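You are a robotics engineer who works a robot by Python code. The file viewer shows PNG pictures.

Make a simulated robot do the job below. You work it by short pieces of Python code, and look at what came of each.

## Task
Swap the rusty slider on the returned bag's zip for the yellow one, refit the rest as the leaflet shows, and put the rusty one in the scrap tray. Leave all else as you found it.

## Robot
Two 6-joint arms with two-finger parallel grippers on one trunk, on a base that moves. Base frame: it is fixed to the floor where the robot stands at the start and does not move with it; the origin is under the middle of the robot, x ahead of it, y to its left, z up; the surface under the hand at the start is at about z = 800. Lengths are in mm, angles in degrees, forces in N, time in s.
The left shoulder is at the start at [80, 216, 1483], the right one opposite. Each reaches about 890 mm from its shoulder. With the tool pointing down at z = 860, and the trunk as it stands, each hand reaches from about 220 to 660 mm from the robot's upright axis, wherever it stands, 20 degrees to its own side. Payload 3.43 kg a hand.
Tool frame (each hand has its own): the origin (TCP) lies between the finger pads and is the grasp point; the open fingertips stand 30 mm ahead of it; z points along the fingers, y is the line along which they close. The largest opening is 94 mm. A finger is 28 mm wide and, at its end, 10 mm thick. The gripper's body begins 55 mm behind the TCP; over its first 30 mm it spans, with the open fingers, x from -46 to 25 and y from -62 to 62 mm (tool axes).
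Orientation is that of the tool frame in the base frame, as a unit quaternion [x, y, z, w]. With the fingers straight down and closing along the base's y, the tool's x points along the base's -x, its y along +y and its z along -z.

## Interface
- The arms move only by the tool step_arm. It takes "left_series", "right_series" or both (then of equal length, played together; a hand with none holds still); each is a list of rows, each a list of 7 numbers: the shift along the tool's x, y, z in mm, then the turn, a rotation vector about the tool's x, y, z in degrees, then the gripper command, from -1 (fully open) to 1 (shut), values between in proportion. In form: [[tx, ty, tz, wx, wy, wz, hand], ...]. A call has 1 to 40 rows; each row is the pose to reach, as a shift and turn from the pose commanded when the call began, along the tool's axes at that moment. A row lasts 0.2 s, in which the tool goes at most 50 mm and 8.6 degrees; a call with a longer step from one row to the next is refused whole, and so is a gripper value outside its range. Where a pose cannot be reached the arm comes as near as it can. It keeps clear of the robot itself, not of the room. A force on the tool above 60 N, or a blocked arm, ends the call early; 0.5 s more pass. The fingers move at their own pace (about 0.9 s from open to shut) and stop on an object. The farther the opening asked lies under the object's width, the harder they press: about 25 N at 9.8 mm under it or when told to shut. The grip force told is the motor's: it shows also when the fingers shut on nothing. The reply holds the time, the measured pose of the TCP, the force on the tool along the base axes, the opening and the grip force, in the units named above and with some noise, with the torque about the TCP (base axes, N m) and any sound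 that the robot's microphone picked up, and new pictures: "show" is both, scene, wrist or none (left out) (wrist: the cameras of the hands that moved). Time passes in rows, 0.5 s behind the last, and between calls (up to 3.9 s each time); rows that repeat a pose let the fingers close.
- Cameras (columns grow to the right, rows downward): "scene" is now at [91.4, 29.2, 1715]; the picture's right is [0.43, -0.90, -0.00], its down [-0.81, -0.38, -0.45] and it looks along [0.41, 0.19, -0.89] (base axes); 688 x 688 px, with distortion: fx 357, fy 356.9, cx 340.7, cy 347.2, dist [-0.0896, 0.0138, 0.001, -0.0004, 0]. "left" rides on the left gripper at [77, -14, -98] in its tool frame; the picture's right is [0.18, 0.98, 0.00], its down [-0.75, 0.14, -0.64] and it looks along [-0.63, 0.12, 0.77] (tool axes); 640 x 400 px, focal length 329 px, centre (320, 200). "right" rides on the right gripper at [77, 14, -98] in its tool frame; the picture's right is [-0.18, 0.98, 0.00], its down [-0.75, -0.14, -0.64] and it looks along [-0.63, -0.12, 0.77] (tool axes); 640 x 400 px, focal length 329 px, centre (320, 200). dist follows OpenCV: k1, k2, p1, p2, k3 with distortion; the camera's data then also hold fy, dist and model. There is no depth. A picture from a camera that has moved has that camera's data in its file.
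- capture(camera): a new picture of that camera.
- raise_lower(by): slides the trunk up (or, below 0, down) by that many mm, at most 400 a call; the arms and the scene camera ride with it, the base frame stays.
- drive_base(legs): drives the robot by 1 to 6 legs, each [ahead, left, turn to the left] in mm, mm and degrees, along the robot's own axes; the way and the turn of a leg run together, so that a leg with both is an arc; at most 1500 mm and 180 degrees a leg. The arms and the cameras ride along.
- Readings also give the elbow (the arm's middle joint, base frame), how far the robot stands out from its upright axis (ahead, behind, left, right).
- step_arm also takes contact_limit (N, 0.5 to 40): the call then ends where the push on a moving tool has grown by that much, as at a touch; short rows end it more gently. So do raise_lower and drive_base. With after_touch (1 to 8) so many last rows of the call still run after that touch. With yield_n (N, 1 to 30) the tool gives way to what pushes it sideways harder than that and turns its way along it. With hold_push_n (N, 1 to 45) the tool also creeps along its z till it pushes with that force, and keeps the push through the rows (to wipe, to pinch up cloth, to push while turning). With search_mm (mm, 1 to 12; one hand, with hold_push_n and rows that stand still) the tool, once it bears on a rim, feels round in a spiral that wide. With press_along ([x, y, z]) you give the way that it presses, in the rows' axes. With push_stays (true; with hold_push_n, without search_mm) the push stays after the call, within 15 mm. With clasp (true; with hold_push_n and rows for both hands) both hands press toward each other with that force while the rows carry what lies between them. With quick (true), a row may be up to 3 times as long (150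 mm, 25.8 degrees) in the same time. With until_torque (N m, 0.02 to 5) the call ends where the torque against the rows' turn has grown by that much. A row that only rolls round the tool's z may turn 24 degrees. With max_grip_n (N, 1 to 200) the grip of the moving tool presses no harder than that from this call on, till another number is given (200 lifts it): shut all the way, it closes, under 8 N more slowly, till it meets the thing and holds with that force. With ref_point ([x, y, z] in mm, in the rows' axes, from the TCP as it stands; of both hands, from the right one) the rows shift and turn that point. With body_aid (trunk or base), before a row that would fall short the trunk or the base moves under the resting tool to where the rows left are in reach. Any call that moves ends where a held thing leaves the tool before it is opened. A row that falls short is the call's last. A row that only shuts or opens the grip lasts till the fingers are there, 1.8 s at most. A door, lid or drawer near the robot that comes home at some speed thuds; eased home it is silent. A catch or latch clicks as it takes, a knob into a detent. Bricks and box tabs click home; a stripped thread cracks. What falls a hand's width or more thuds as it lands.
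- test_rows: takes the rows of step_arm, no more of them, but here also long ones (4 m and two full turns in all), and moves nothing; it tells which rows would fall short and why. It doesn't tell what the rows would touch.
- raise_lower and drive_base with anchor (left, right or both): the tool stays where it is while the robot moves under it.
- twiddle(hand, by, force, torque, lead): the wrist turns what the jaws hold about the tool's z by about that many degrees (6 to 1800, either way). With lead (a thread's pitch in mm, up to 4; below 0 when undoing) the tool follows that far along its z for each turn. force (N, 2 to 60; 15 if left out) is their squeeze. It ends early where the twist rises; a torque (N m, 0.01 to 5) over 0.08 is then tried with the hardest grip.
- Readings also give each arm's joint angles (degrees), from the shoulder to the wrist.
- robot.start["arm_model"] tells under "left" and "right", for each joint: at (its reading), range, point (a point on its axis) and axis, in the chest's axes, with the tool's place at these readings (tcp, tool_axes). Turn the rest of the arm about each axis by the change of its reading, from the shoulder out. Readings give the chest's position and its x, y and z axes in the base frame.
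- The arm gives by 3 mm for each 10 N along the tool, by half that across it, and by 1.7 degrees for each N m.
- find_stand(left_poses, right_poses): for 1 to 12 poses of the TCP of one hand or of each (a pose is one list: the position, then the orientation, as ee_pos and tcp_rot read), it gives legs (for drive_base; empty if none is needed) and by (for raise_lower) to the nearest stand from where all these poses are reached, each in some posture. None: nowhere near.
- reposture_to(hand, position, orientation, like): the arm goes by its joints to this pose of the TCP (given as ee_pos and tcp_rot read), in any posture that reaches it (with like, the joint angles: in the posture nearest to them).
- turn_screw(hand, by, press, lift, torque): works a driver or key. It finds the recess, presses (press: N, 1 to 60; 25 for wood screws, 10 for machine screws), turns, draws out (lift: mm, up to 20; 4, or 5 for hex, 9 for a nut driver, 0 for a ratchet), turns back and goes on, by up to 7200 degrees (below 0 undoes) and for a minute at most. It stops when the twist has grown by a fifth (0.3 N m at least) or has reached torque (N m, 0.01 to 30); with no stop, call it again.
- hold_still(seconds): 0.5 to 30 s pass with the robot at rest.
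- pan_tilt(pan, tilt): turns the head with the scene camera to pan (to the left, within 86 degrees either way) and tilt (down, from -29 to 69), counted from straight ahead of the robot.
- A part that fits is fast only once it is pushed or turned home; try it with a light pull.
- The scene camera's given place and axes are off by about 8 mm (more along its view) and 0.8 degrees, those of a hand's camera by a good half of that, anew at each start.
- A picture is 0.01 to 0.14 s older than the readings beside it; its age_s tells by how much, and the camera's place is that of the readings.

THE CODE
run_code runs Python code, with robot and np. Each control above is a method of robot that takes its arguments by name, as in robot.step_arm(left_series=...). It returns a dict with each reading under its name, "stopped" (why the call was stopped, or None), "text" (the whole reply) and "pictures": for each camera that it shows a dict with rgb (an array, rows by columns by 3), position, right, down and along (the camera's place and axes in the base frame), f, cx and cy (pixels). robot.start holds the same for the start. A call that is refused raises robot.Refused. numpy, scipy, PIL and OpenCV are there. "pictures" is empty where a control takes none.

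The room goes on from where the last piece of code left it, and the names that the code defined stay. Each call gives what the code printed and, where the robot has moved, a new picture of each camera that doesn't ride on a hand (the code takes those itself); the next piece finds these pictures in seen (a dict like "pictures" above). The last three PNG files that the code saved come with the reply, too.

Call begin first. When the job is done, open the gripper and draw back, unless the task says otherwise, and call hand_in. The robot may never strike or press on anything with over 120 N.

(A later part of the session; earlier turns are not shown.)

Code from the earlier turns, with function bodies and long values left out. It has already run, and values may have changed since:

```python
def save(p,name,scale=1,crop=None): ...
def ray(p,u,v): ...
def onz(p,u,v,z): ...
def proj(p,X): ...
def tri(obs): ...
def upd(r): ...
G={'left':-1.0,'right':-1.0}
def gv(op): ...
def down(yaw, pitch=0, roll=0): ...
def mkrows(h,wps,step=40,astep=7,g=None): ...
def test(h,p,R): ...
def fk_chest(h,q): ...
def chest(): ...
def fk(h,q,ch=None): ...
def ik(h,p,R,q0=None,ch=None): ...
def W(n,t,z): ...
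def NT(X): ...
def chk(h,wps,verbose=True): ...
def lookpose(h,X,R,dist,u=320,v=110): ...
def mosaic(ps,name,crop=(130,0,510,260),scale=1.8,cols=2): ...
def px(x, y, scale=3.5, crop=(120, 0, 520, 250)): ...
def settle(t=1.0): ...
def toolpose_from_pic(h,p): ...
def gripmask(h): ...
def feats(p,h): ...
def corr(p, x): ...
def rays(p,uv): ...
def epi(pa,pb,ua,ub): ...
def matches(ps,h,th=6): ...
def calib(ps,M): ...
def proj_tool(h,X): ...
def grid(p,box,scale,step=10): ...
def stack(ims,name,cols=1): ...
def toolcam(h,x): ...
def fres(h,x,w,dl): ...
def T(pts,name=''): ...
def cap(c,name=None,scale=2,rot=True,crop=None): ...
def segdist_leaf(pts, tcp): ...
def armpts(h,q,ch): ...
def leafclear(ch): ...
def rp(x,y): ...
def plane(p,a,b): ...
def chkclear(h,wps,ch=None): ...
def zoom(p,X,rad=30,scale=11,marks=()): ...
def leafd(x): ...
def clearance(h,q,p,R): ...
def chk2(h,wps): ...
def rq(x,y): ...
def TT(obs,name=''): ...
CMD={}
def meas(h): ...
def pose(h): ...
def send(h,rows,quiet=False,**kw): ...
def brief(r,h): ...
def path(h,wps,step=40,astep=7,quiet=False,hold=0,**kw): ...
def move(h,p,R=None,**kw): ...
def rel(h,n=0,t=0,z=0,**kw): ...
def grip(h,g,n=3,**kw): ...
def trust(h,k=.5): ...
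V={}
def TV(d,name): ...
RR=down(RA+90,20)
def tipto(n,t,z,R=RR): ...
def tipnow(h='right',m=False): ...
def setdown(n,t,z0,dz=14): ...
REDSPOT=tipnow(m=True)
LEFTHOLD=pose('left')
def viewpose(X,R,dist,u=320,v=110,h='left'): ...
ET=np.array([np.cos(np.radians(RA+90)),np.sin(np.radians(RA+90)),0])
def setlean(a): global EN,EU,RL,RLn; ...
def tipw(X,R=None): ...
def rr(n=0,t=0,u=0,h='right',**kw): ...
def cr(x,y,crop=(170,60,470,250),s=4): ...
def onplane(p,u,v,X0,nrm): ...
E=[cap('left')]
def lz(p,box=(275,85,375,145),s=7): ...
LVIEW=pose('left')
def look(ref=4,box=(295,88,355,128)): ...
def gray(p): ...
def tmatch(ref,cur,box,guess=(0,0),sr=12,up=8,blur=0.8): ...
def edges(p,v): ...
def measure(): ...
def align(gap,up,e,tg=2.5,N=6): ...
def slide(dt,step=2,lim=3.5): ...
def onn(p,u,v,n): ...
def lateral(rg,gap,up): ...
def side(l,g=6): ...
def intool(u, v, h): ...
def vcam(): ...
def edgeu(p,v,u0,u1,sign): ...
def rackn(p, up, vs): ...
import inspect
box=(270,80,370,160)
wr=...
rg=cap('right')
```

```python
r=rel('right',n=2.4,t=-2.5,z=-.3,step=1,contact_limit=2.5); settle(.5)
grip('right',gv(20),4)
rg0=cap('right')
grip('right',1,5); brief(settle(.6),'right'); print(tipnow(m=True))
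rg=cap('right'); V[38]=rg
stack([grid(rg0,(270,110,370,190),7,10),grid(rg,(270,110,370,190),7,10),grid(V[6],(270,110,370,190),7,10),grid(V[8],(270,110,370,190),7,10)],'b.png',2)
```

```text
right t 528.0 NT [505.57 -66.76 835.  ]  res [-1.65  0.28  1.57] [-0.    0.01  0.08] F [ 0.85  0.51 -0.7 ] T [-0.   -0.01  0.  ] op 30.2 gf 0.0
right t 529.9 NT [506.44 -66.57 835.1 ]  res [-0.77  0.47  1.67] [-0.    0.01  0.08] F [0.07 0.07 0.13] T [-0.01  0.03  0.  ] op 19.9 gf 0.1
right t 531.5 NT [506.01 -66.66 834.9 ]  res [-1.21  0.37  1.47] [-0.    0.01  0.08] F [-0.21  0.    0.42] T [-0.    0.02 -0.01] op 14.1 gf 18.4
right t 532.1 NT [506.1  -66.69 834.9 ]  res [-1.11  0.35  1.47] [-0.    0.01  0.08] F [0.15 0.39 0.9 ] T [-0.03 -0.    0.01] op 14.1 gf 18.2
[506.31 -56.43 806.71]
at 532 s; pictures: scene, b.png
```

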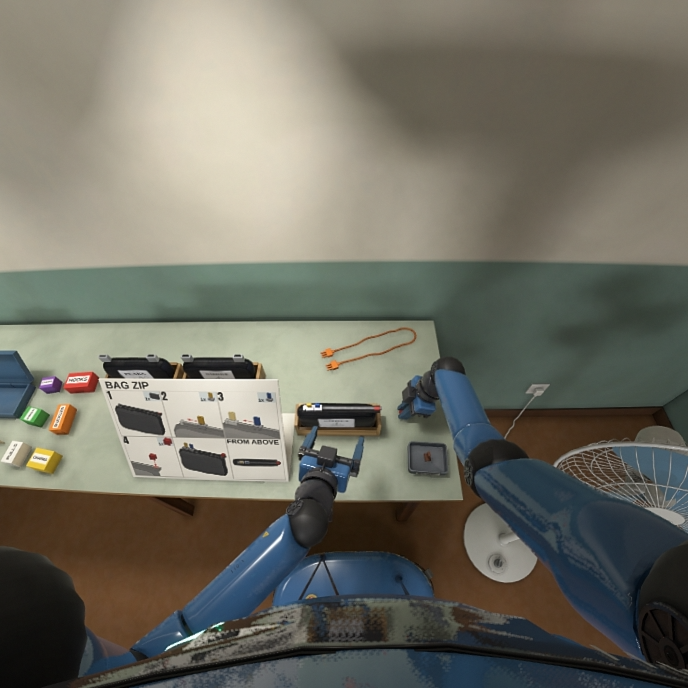

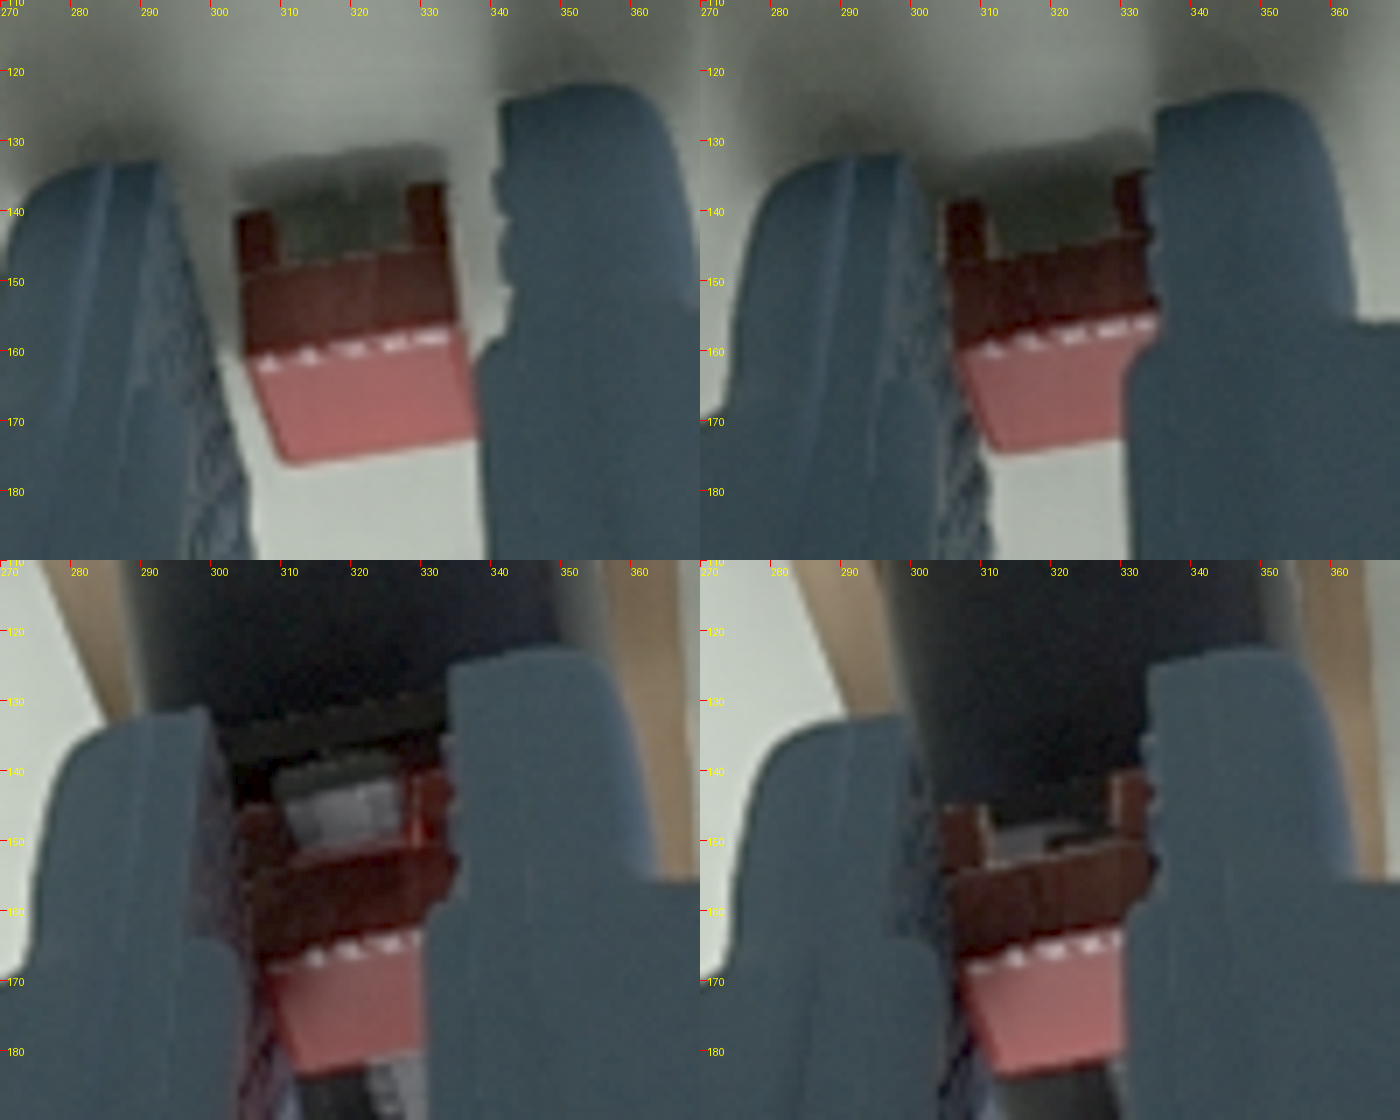

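```python
wl=[(LVIEW[0],LVIEW[1])]
if chk2('left',wl): path('left',wl,step=25)
r=rel('right',z=25,step=5); brief(r,'right')
SEAT=W(463.3,22.5,938.3)
def tipL(X): return X-30*RLn.apply([0,0,1])
wr=[(tipto(500,-55,900),RR),(tipto(480,-45,985),RR),(tipL(SEAT+45*EU-10*ET),RLn),(tipL(SEAT+25*EU),RLn)]
if chk2('right',wr): r=path('right',wr,step=15,hold=2)
settle(.7); print(tipnow(m=True))
l=cap('left','a.png',2); rg=cap('right'); V[39]=rg; L39=l
stack([grid(l,(300,85,400,165),8,10),grid(rg,(270,80,370,160),8,10)],'b.png',2)
```

```text
left ik 0 qend [-57.73 -11.71   0.    98.34 -51.82 -48.37  65.02] leaf clearance arm/hand [215  77] at [0 0] of 5
left t 533.7 NT [362.99  27.7  984.6 ]  res [1.16 1.49 0.94] [0.44 0.31 0.2 ] F [-0.39 -0.73 -0.1 ] T [0. 0. 0.] op 93.8 gf 0.0
right t 535.1 NT [506.22 -67.85 860.  ]  res [-1.   -0.82  1.57] [-0.    0.01  0.08] F [-0.58 -0.27  0.4 ] T [-0.02 -0.    0.01] op 14.1 gf 18.2
right t 535.1 NT [506.22 -67.85 860.  ]  res [-1.   -0.82  1.57] [-0.    0.01  0.08] F [-0.58 -0.27  0.4 ] T [-0.02 -0.    0.01] op 14.1 gf 18.2
right ik 0 qend [ -9.79   6.53   0.    96.2   18.35 -92.04 -77.78] leaf clearance arm/hand [259 195] at [10 10] of 11
right t 539.2 NT [455.47  12.45 991.9 ]  res [-1.31  0.07  0.78] [-0.32  0.03 -0.21] F [ 0.09 -0.04  0.01] T [-0.02  0.    0.02] op 14.1 gf 18.5
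[459.22  22.32 963.95]
at 540 s; pictures: scene, a.png, b.png
```

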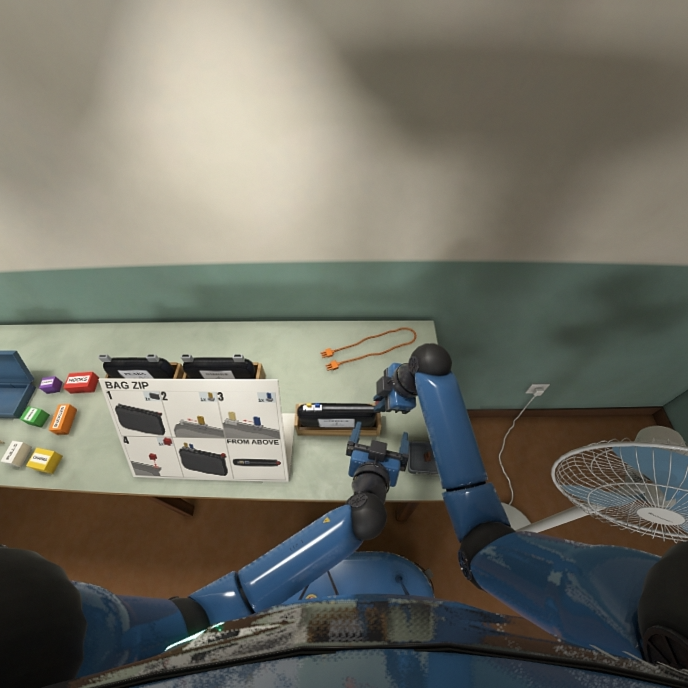

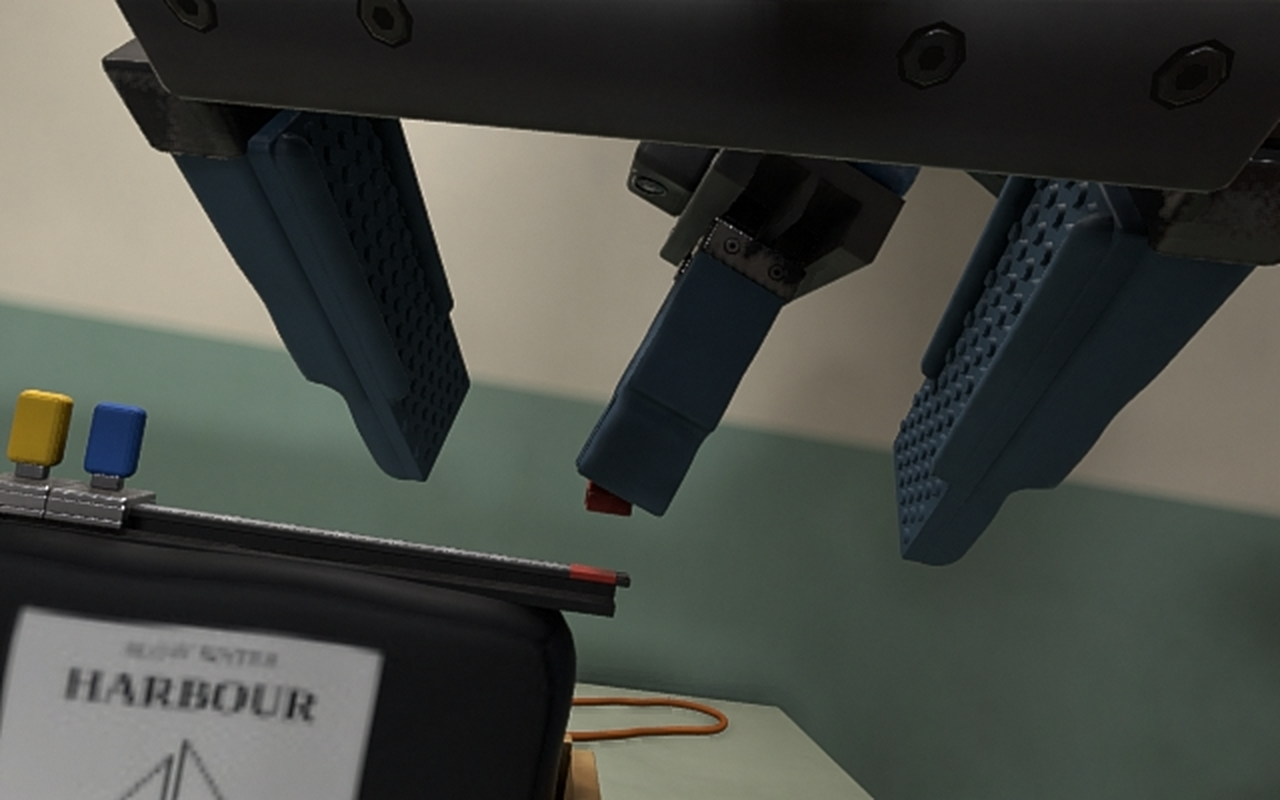

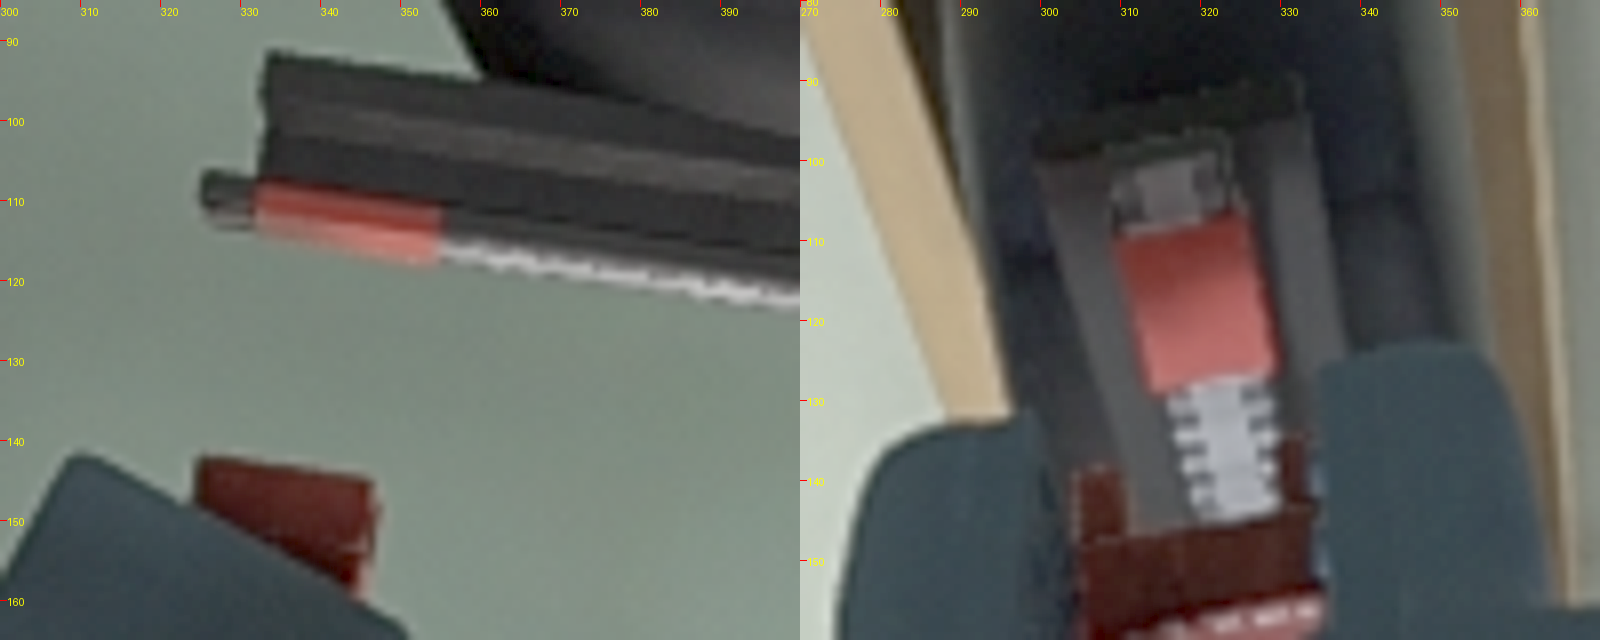

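```python
r=rr(u=-15.5,t=1,step=3,contact_limit=2); settle(.7); print(tipnow(m=True))
def look2():
    l=cap('left'); rg=cap('right')
    stack([grid(l,(310,88,370,138),14,5),grid(rg,(290,110,350,160),14,5)],'b.png',2)
    return l,rg
l,rg=look2(); V[40]=rg; L40=l
stack([grid(V[6],(290,110,350,160),14,5),grid(V[7],(290,110,350,160),14,5)],'c.png',2)
```

```text
right t 541.6 NT [456.08  14.46 976.6 ]  res [-2.55  1.12  0.87] [-0.32  0.03 -0.21] F [ 0.17 -0.15 -0.7 ] T [ 0.    0.   -0.01] op 14.1 gf 18.7
[459.76  24.45 948.25]
at 542 s; pictures: scene, b.png, c.png
```

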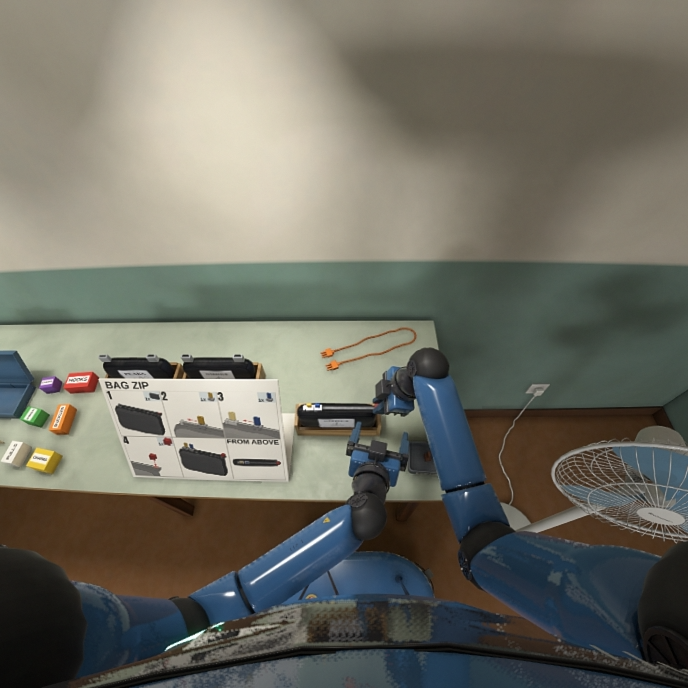

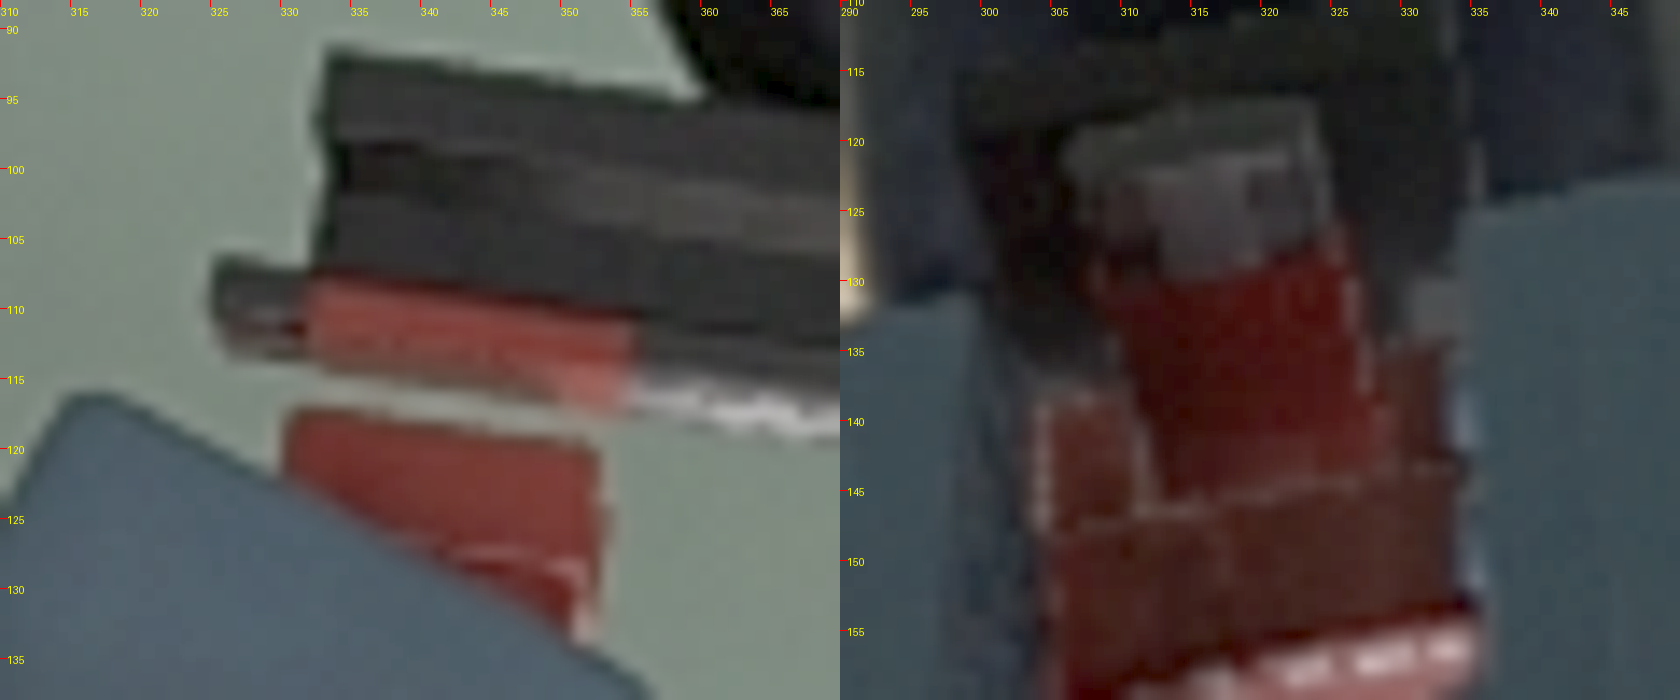

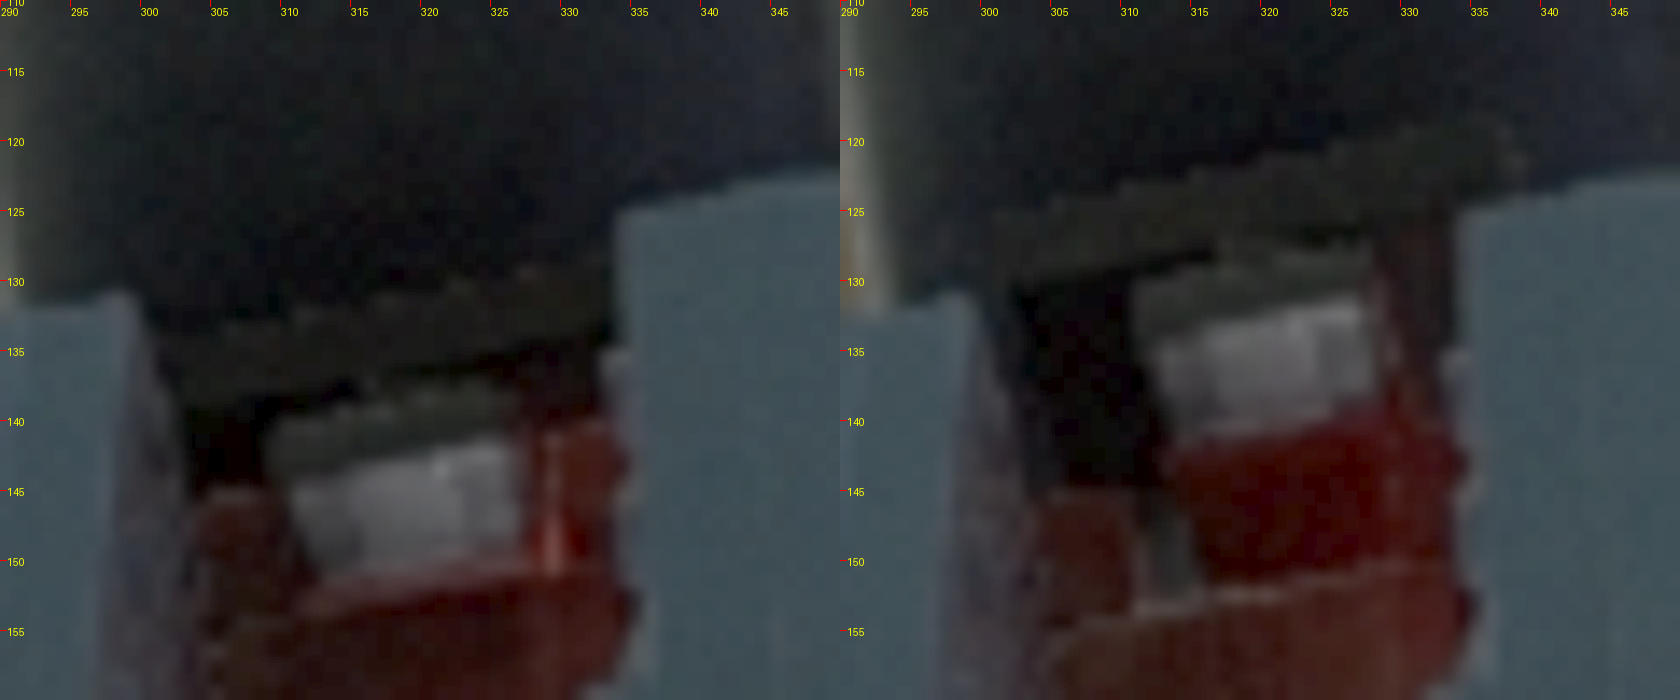

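```python
r=rr(n=1.1,u=-2,t=.3,step=.7,contact_limit=2); settle(.7); print(tipnow(m=True))
l,rg=look2(); V[41]=rg; L41=l
```

```text
right t 543.2 NT [458.82  12.22 973.1 ]  res [-1.15 -1.39 -0.77] [-0.32  0.03 -0.21] F [ 0.36 -0.61  0.9 ] T [-0.03 -0.02 -0.01] op 14.1 gf 18.3
[462.18  22.19 944.95]
at 544 s; pictures: scene, b.png
```

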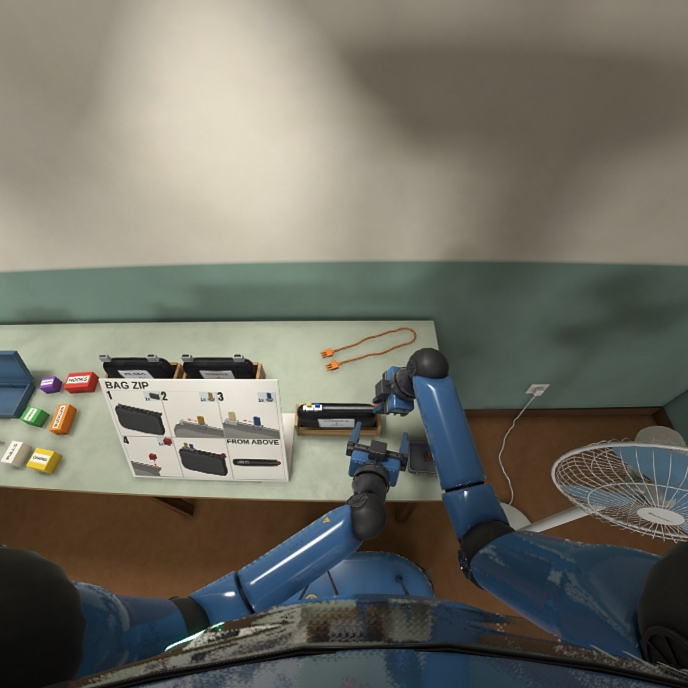

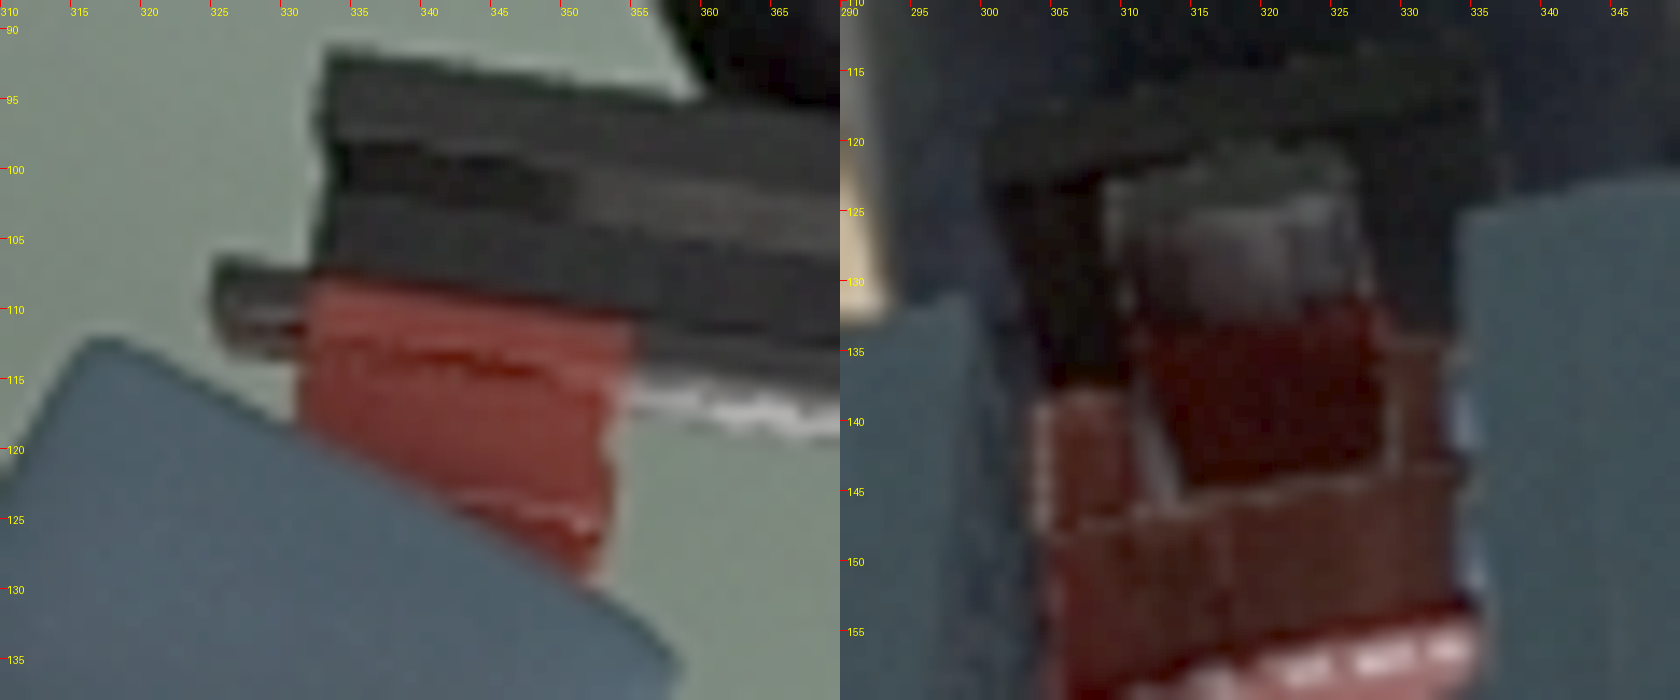

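```python
r=rr(u=-8,t=.2,step=.5,contact_limit=4); brief(settle(.7),'right'); print(tipnow(m=True))
l,rg=look2(); V[42]=rg; L42=l
cap('left','a.png',2);
```

```text
right t 548.0 NT [460.27  13.09 967.8 ]  F [0.8  1.14 0.7 ] T [ 0.03 -0.04  0.01] op 14.0 gf 18.1
  > heard: snap
  > stopped in row 17 (right hand): the force on the tool changed by as much as was asked; the commanded pose now lies on the row's line, as far along as the tool got
right t 548.7 NT [460.18  13.12 967.8 ]  F [-0.23 -0.12  1.2 ] T [ 0.01 -0.02 -0.02] op 14.0 gf 18.5
[463.81  23.17 939.77]
at 549 s; pictures: scene, b.png, a.png
```

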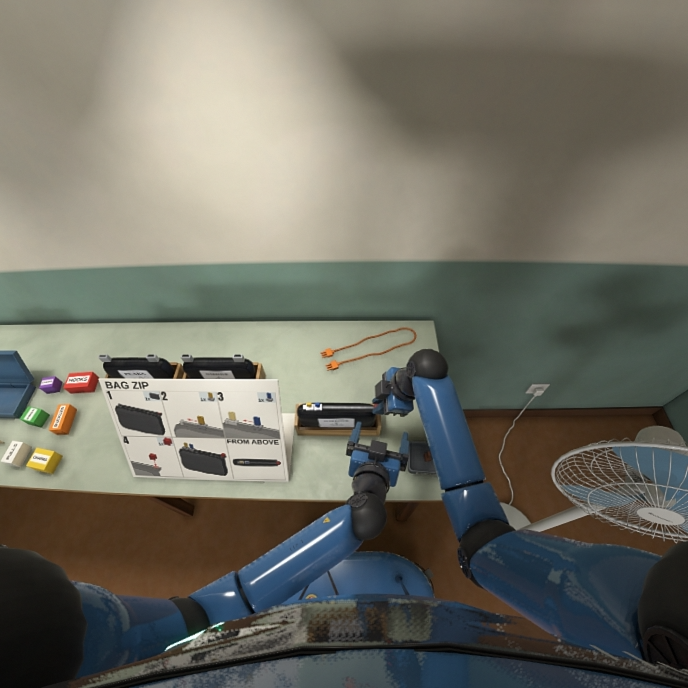

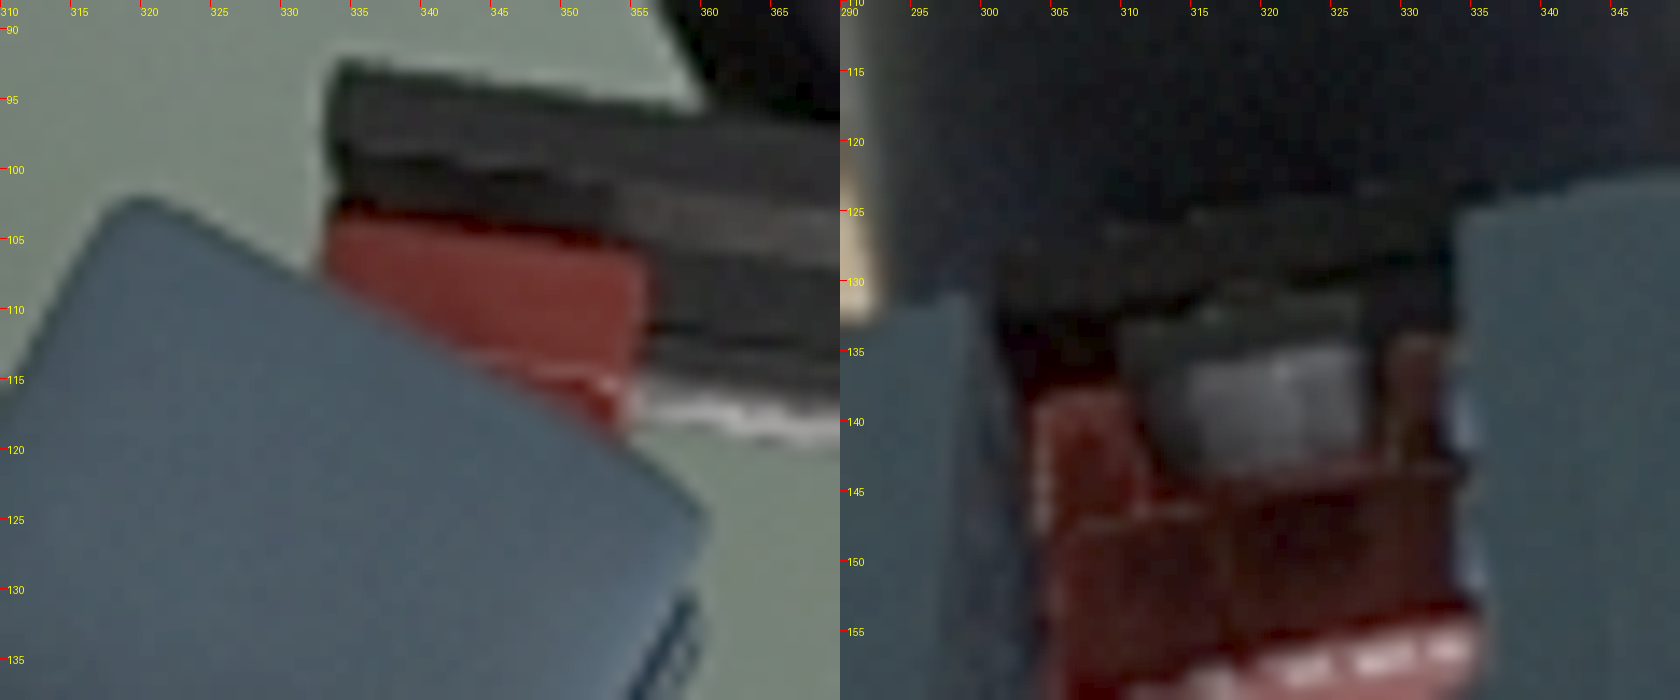

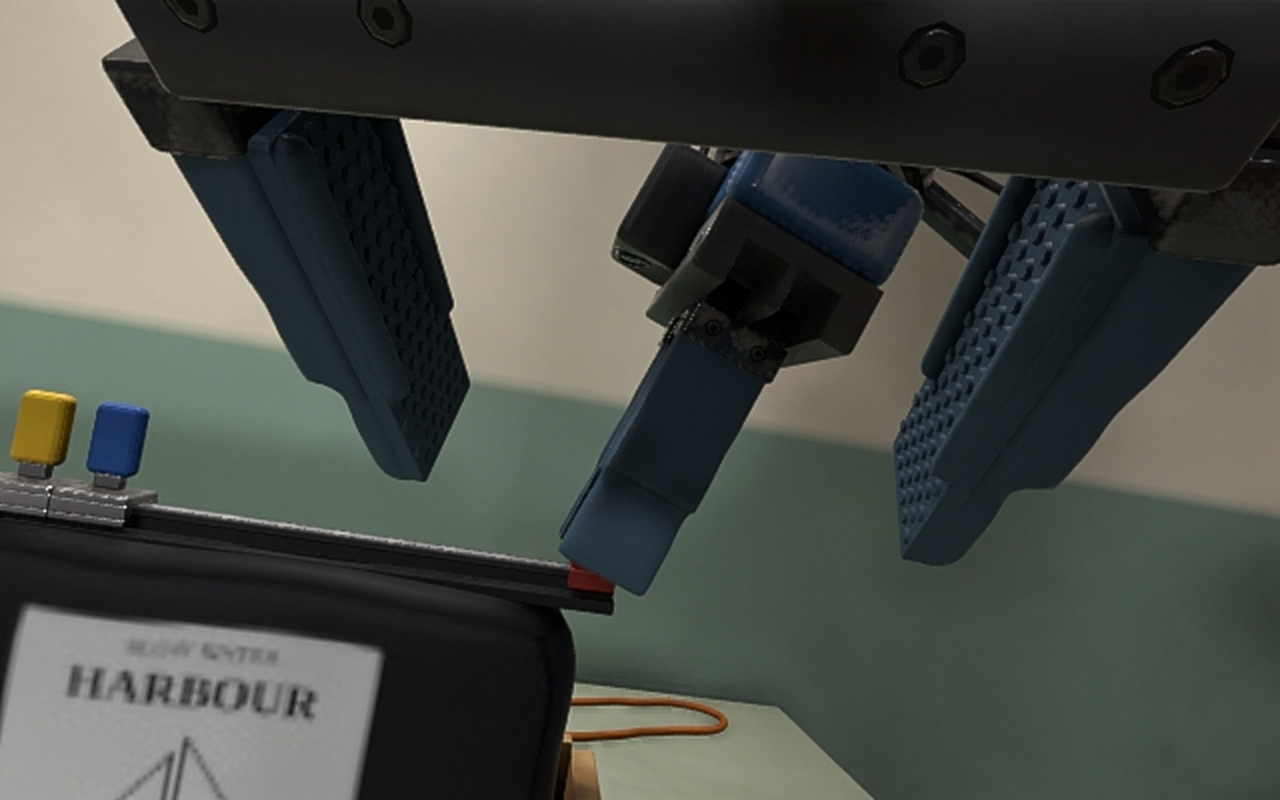

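```python
CMD['right']=meas('right')
r=rr(u=2.5,step=.5,contact_limit=4); brief(settle(.7),'right'); print(tipnow(m=True))
l,rg=look2()
print('rail shift',tmatch(L42,l,(358,92,400,122),sr=8),'red shift',tmatch(L42,l,(330,98,358,114),sr=8))
```

```text
right t 550.1 NT [458.38  12.54 971.2 ]  res [-1.5  -0.58  0.92] [-0.05  0.25  0.04] F [ 0.36 -0.61 -0.6 ] T [-0.04 -0.07  0.01] op 14.0 gf 18.5
right t 550.8 NT [458.48  12.51 971.2 ]  res [-1.4  -0.61  0.92] [-0.05  0.25  0.04] F [ 0.17  0.04 -0.85] T [-0.09 -0.04 -0.01] op 14.0 gf 18.3
[461.98  22.54 943.14]
rail shift (array([-0.62,  2.62]), 0.99) red shift (array([-1.,  3.]), 1.0)
at 551 s; pictures: scene, b.png
```

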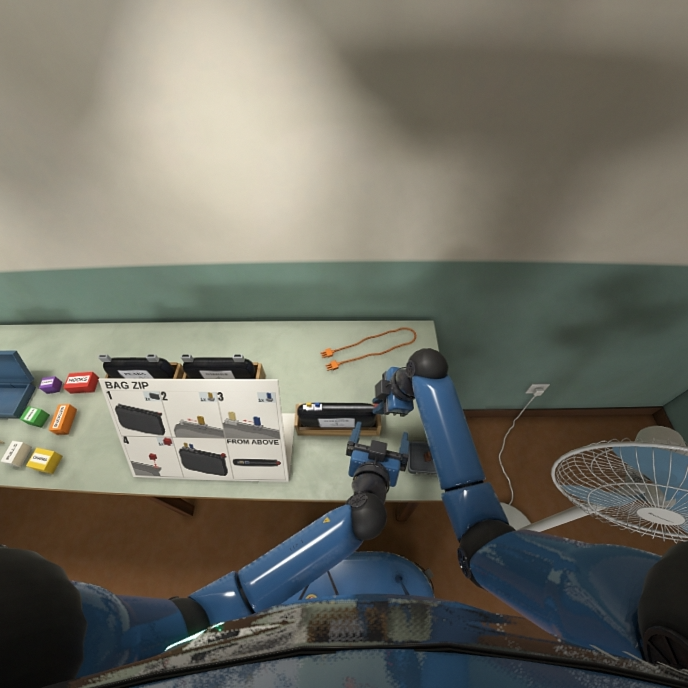

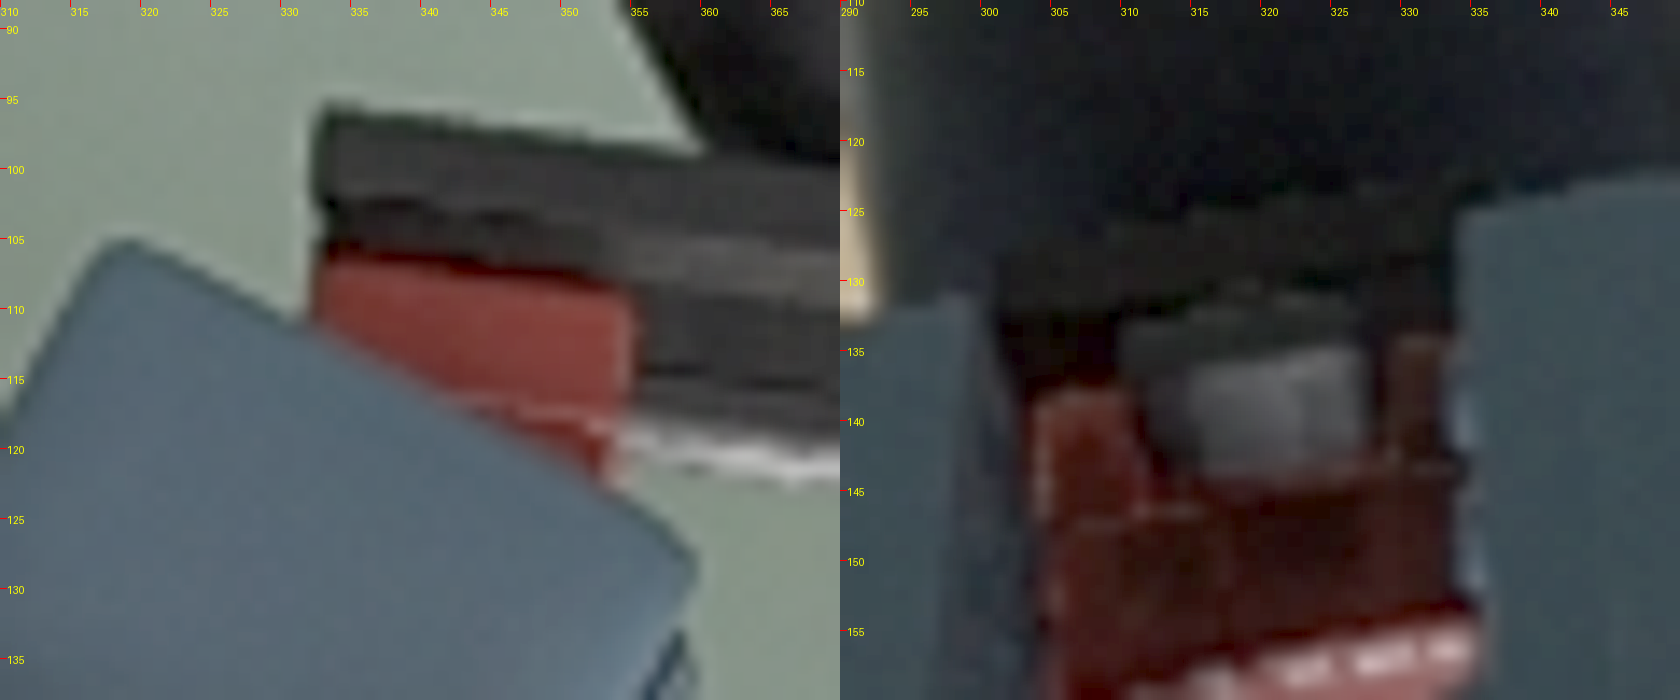

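```python
r=rr(u=-2.3,step=.5,contact_limit=3); brief(settle(.6),'right')
grip('right',gv(18),4); grip('right',gv(32),4)
r=rr(u=45,t=-12,step=6,contact_limit=4); settle(.6)
l=cap('left'); LA=l
im1=grid(l,(310,88,370,138),14,5).rotate(180)
wl=[(LVIEW[0]+W(-10,100,5),LVIEW[1])]
if chk2('left',wl): path('left',wl,step=25)
settle(.6)
l=cap('left','a.png',2); LB=l
stack([grid(l,(395,95,490,175),9,5).rotate(180),im1],'b.png',2)
V[43]=cap('right','c.png',2)
```

```text
right t 552.3 NT [459.38  13.63 968.9 ]  res [-0.78  0.51  0.9 ] [-0.07  0.09  0.01] F [-0.27 -0.24  0.1 ] T [-0.01 -0.04 -0.01] op 14.0 gf 18.5
right t 552.9 NT [459.5  13.7 968.9]  res [-0.65  0.58  0.9 ] [0.02 0.16 0.03] F [ 0.34 -0.42 -0.52] T [-0.02 -0.01  0.01] op 14.0 gf 18.6
right t 553.8 NT [459.6   13.68 968.6 ]  res [-0.56  0.56  0.6 ] [0.02 0.16 0.03] F [-0.11  0.02 -0.09] T [ 0.02 -0.   -0.03] op 18.8 gf 0.2
right t 555.2 NT [459.77  13.53 969.3 ]  res [-0.39  0.41  1.3 ] [0.02 0.16 0.03] F [0.01 0.16 0.04] T [ 0.01 -0.   -0.04] op 32.2 gf 0.1
right t 557.5 NT [ 454.42    2.61 1012.1 ]  res [-0.14  1.37 -0.58] [ 0.02  0.01 -0.07] F [ 0.68 -0.17  0.2 ] T [ 0.03 -0.02  0.  ] op 32.2 gf 0.0
Traceback (most recent call last):
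  File "code46", line 17, in chk2
    q,e=ik(h,p,R,q); out.append(clearance(h,q,p,R)); worst=max(worst,e)
                                ~~~~~~~~~^^^^^^^^^
  File "code46", line 7, in clearance
    ch=armpts(h,q,chest())[:-1]; a=min(leafd(x+(y-x)*s) for x,y in zip(ch[:-1],ch[1:]) for s in np.linspace(0,1,12))-55
                                   ~~~^^^^^^^^^^^^^^^^^^^^^^^^^^^^^^^^^^^^^^^^^^^^^^^^^^^^^^^^^^^^^^^^^^^^^^^^^^^^^^
  File "code46", line 7, in <genexpr>
    ch=armpts(h,q,chest())[:-1]; a=min(leafd(x+(y-x)*s) for x,y in zip(ch[:-1],ch[1:]) for s in np.linspace(0,1,12))-55
                                       ~~~~~^^^^^^^^^^^
  File "code46", line 4, in leafd
    v=np.array([x[0],x[2]])-LA; u=LB-LA; s=np.clip(v@u/(u@u),0,1); d=np.linalg.norm(v-s*u)
      ~~~~~~~~~~~~~~~~~~~~~^~~
TypeError: unsupported operand type(s) for -: 'float' and 'dict'
at 558 s; pictures: scene
```

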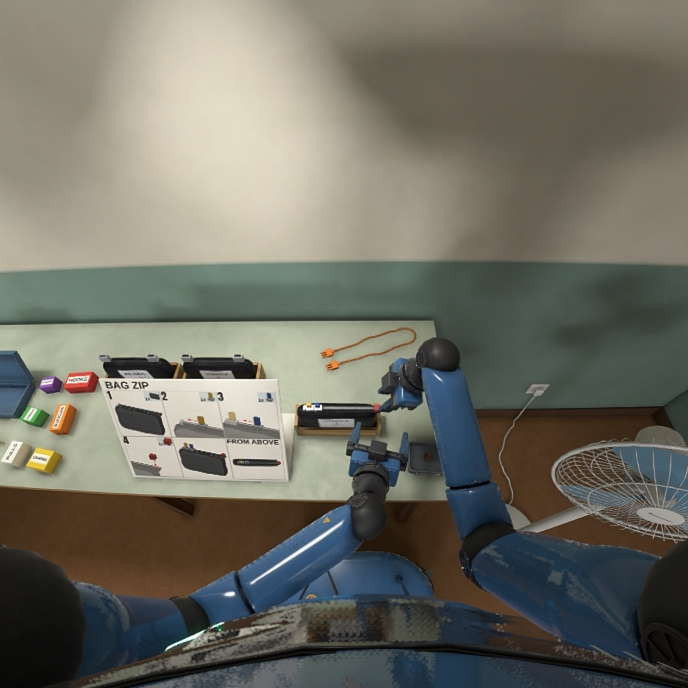

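```python
LA=np.array([300,800.])
wl=[(LVIEW[0]+W(-10,100,5),LVIEW[1])]
if chk2('left',wl): path('left',wl,step=25)
settle(.6)
l=cap('left','a.png',2); L44=l
stack([grid(l,(395,95,490,175),9,5).rotate(180),im1],'b.png',2)
V[43]=cap('right','c.png',2)
```

```text
left ik 0 qend [-44.26 -24.98   0.   109.18 -45.13 -36.68  54.53] leaf clearance arm/hand [212  58] at [4 4] of 5
left t 559.6 NT [354.42 127.97 992.9 ]  res [2.59 1.75 4.24] [0.4  0.32 0.05] F [0.63 0.46 0.3 ] T [-0.01 -0.01 -0.01] op 93.8 gf 0.2
at 560 s; pictures: scene, a.png, b.png, c.png
```

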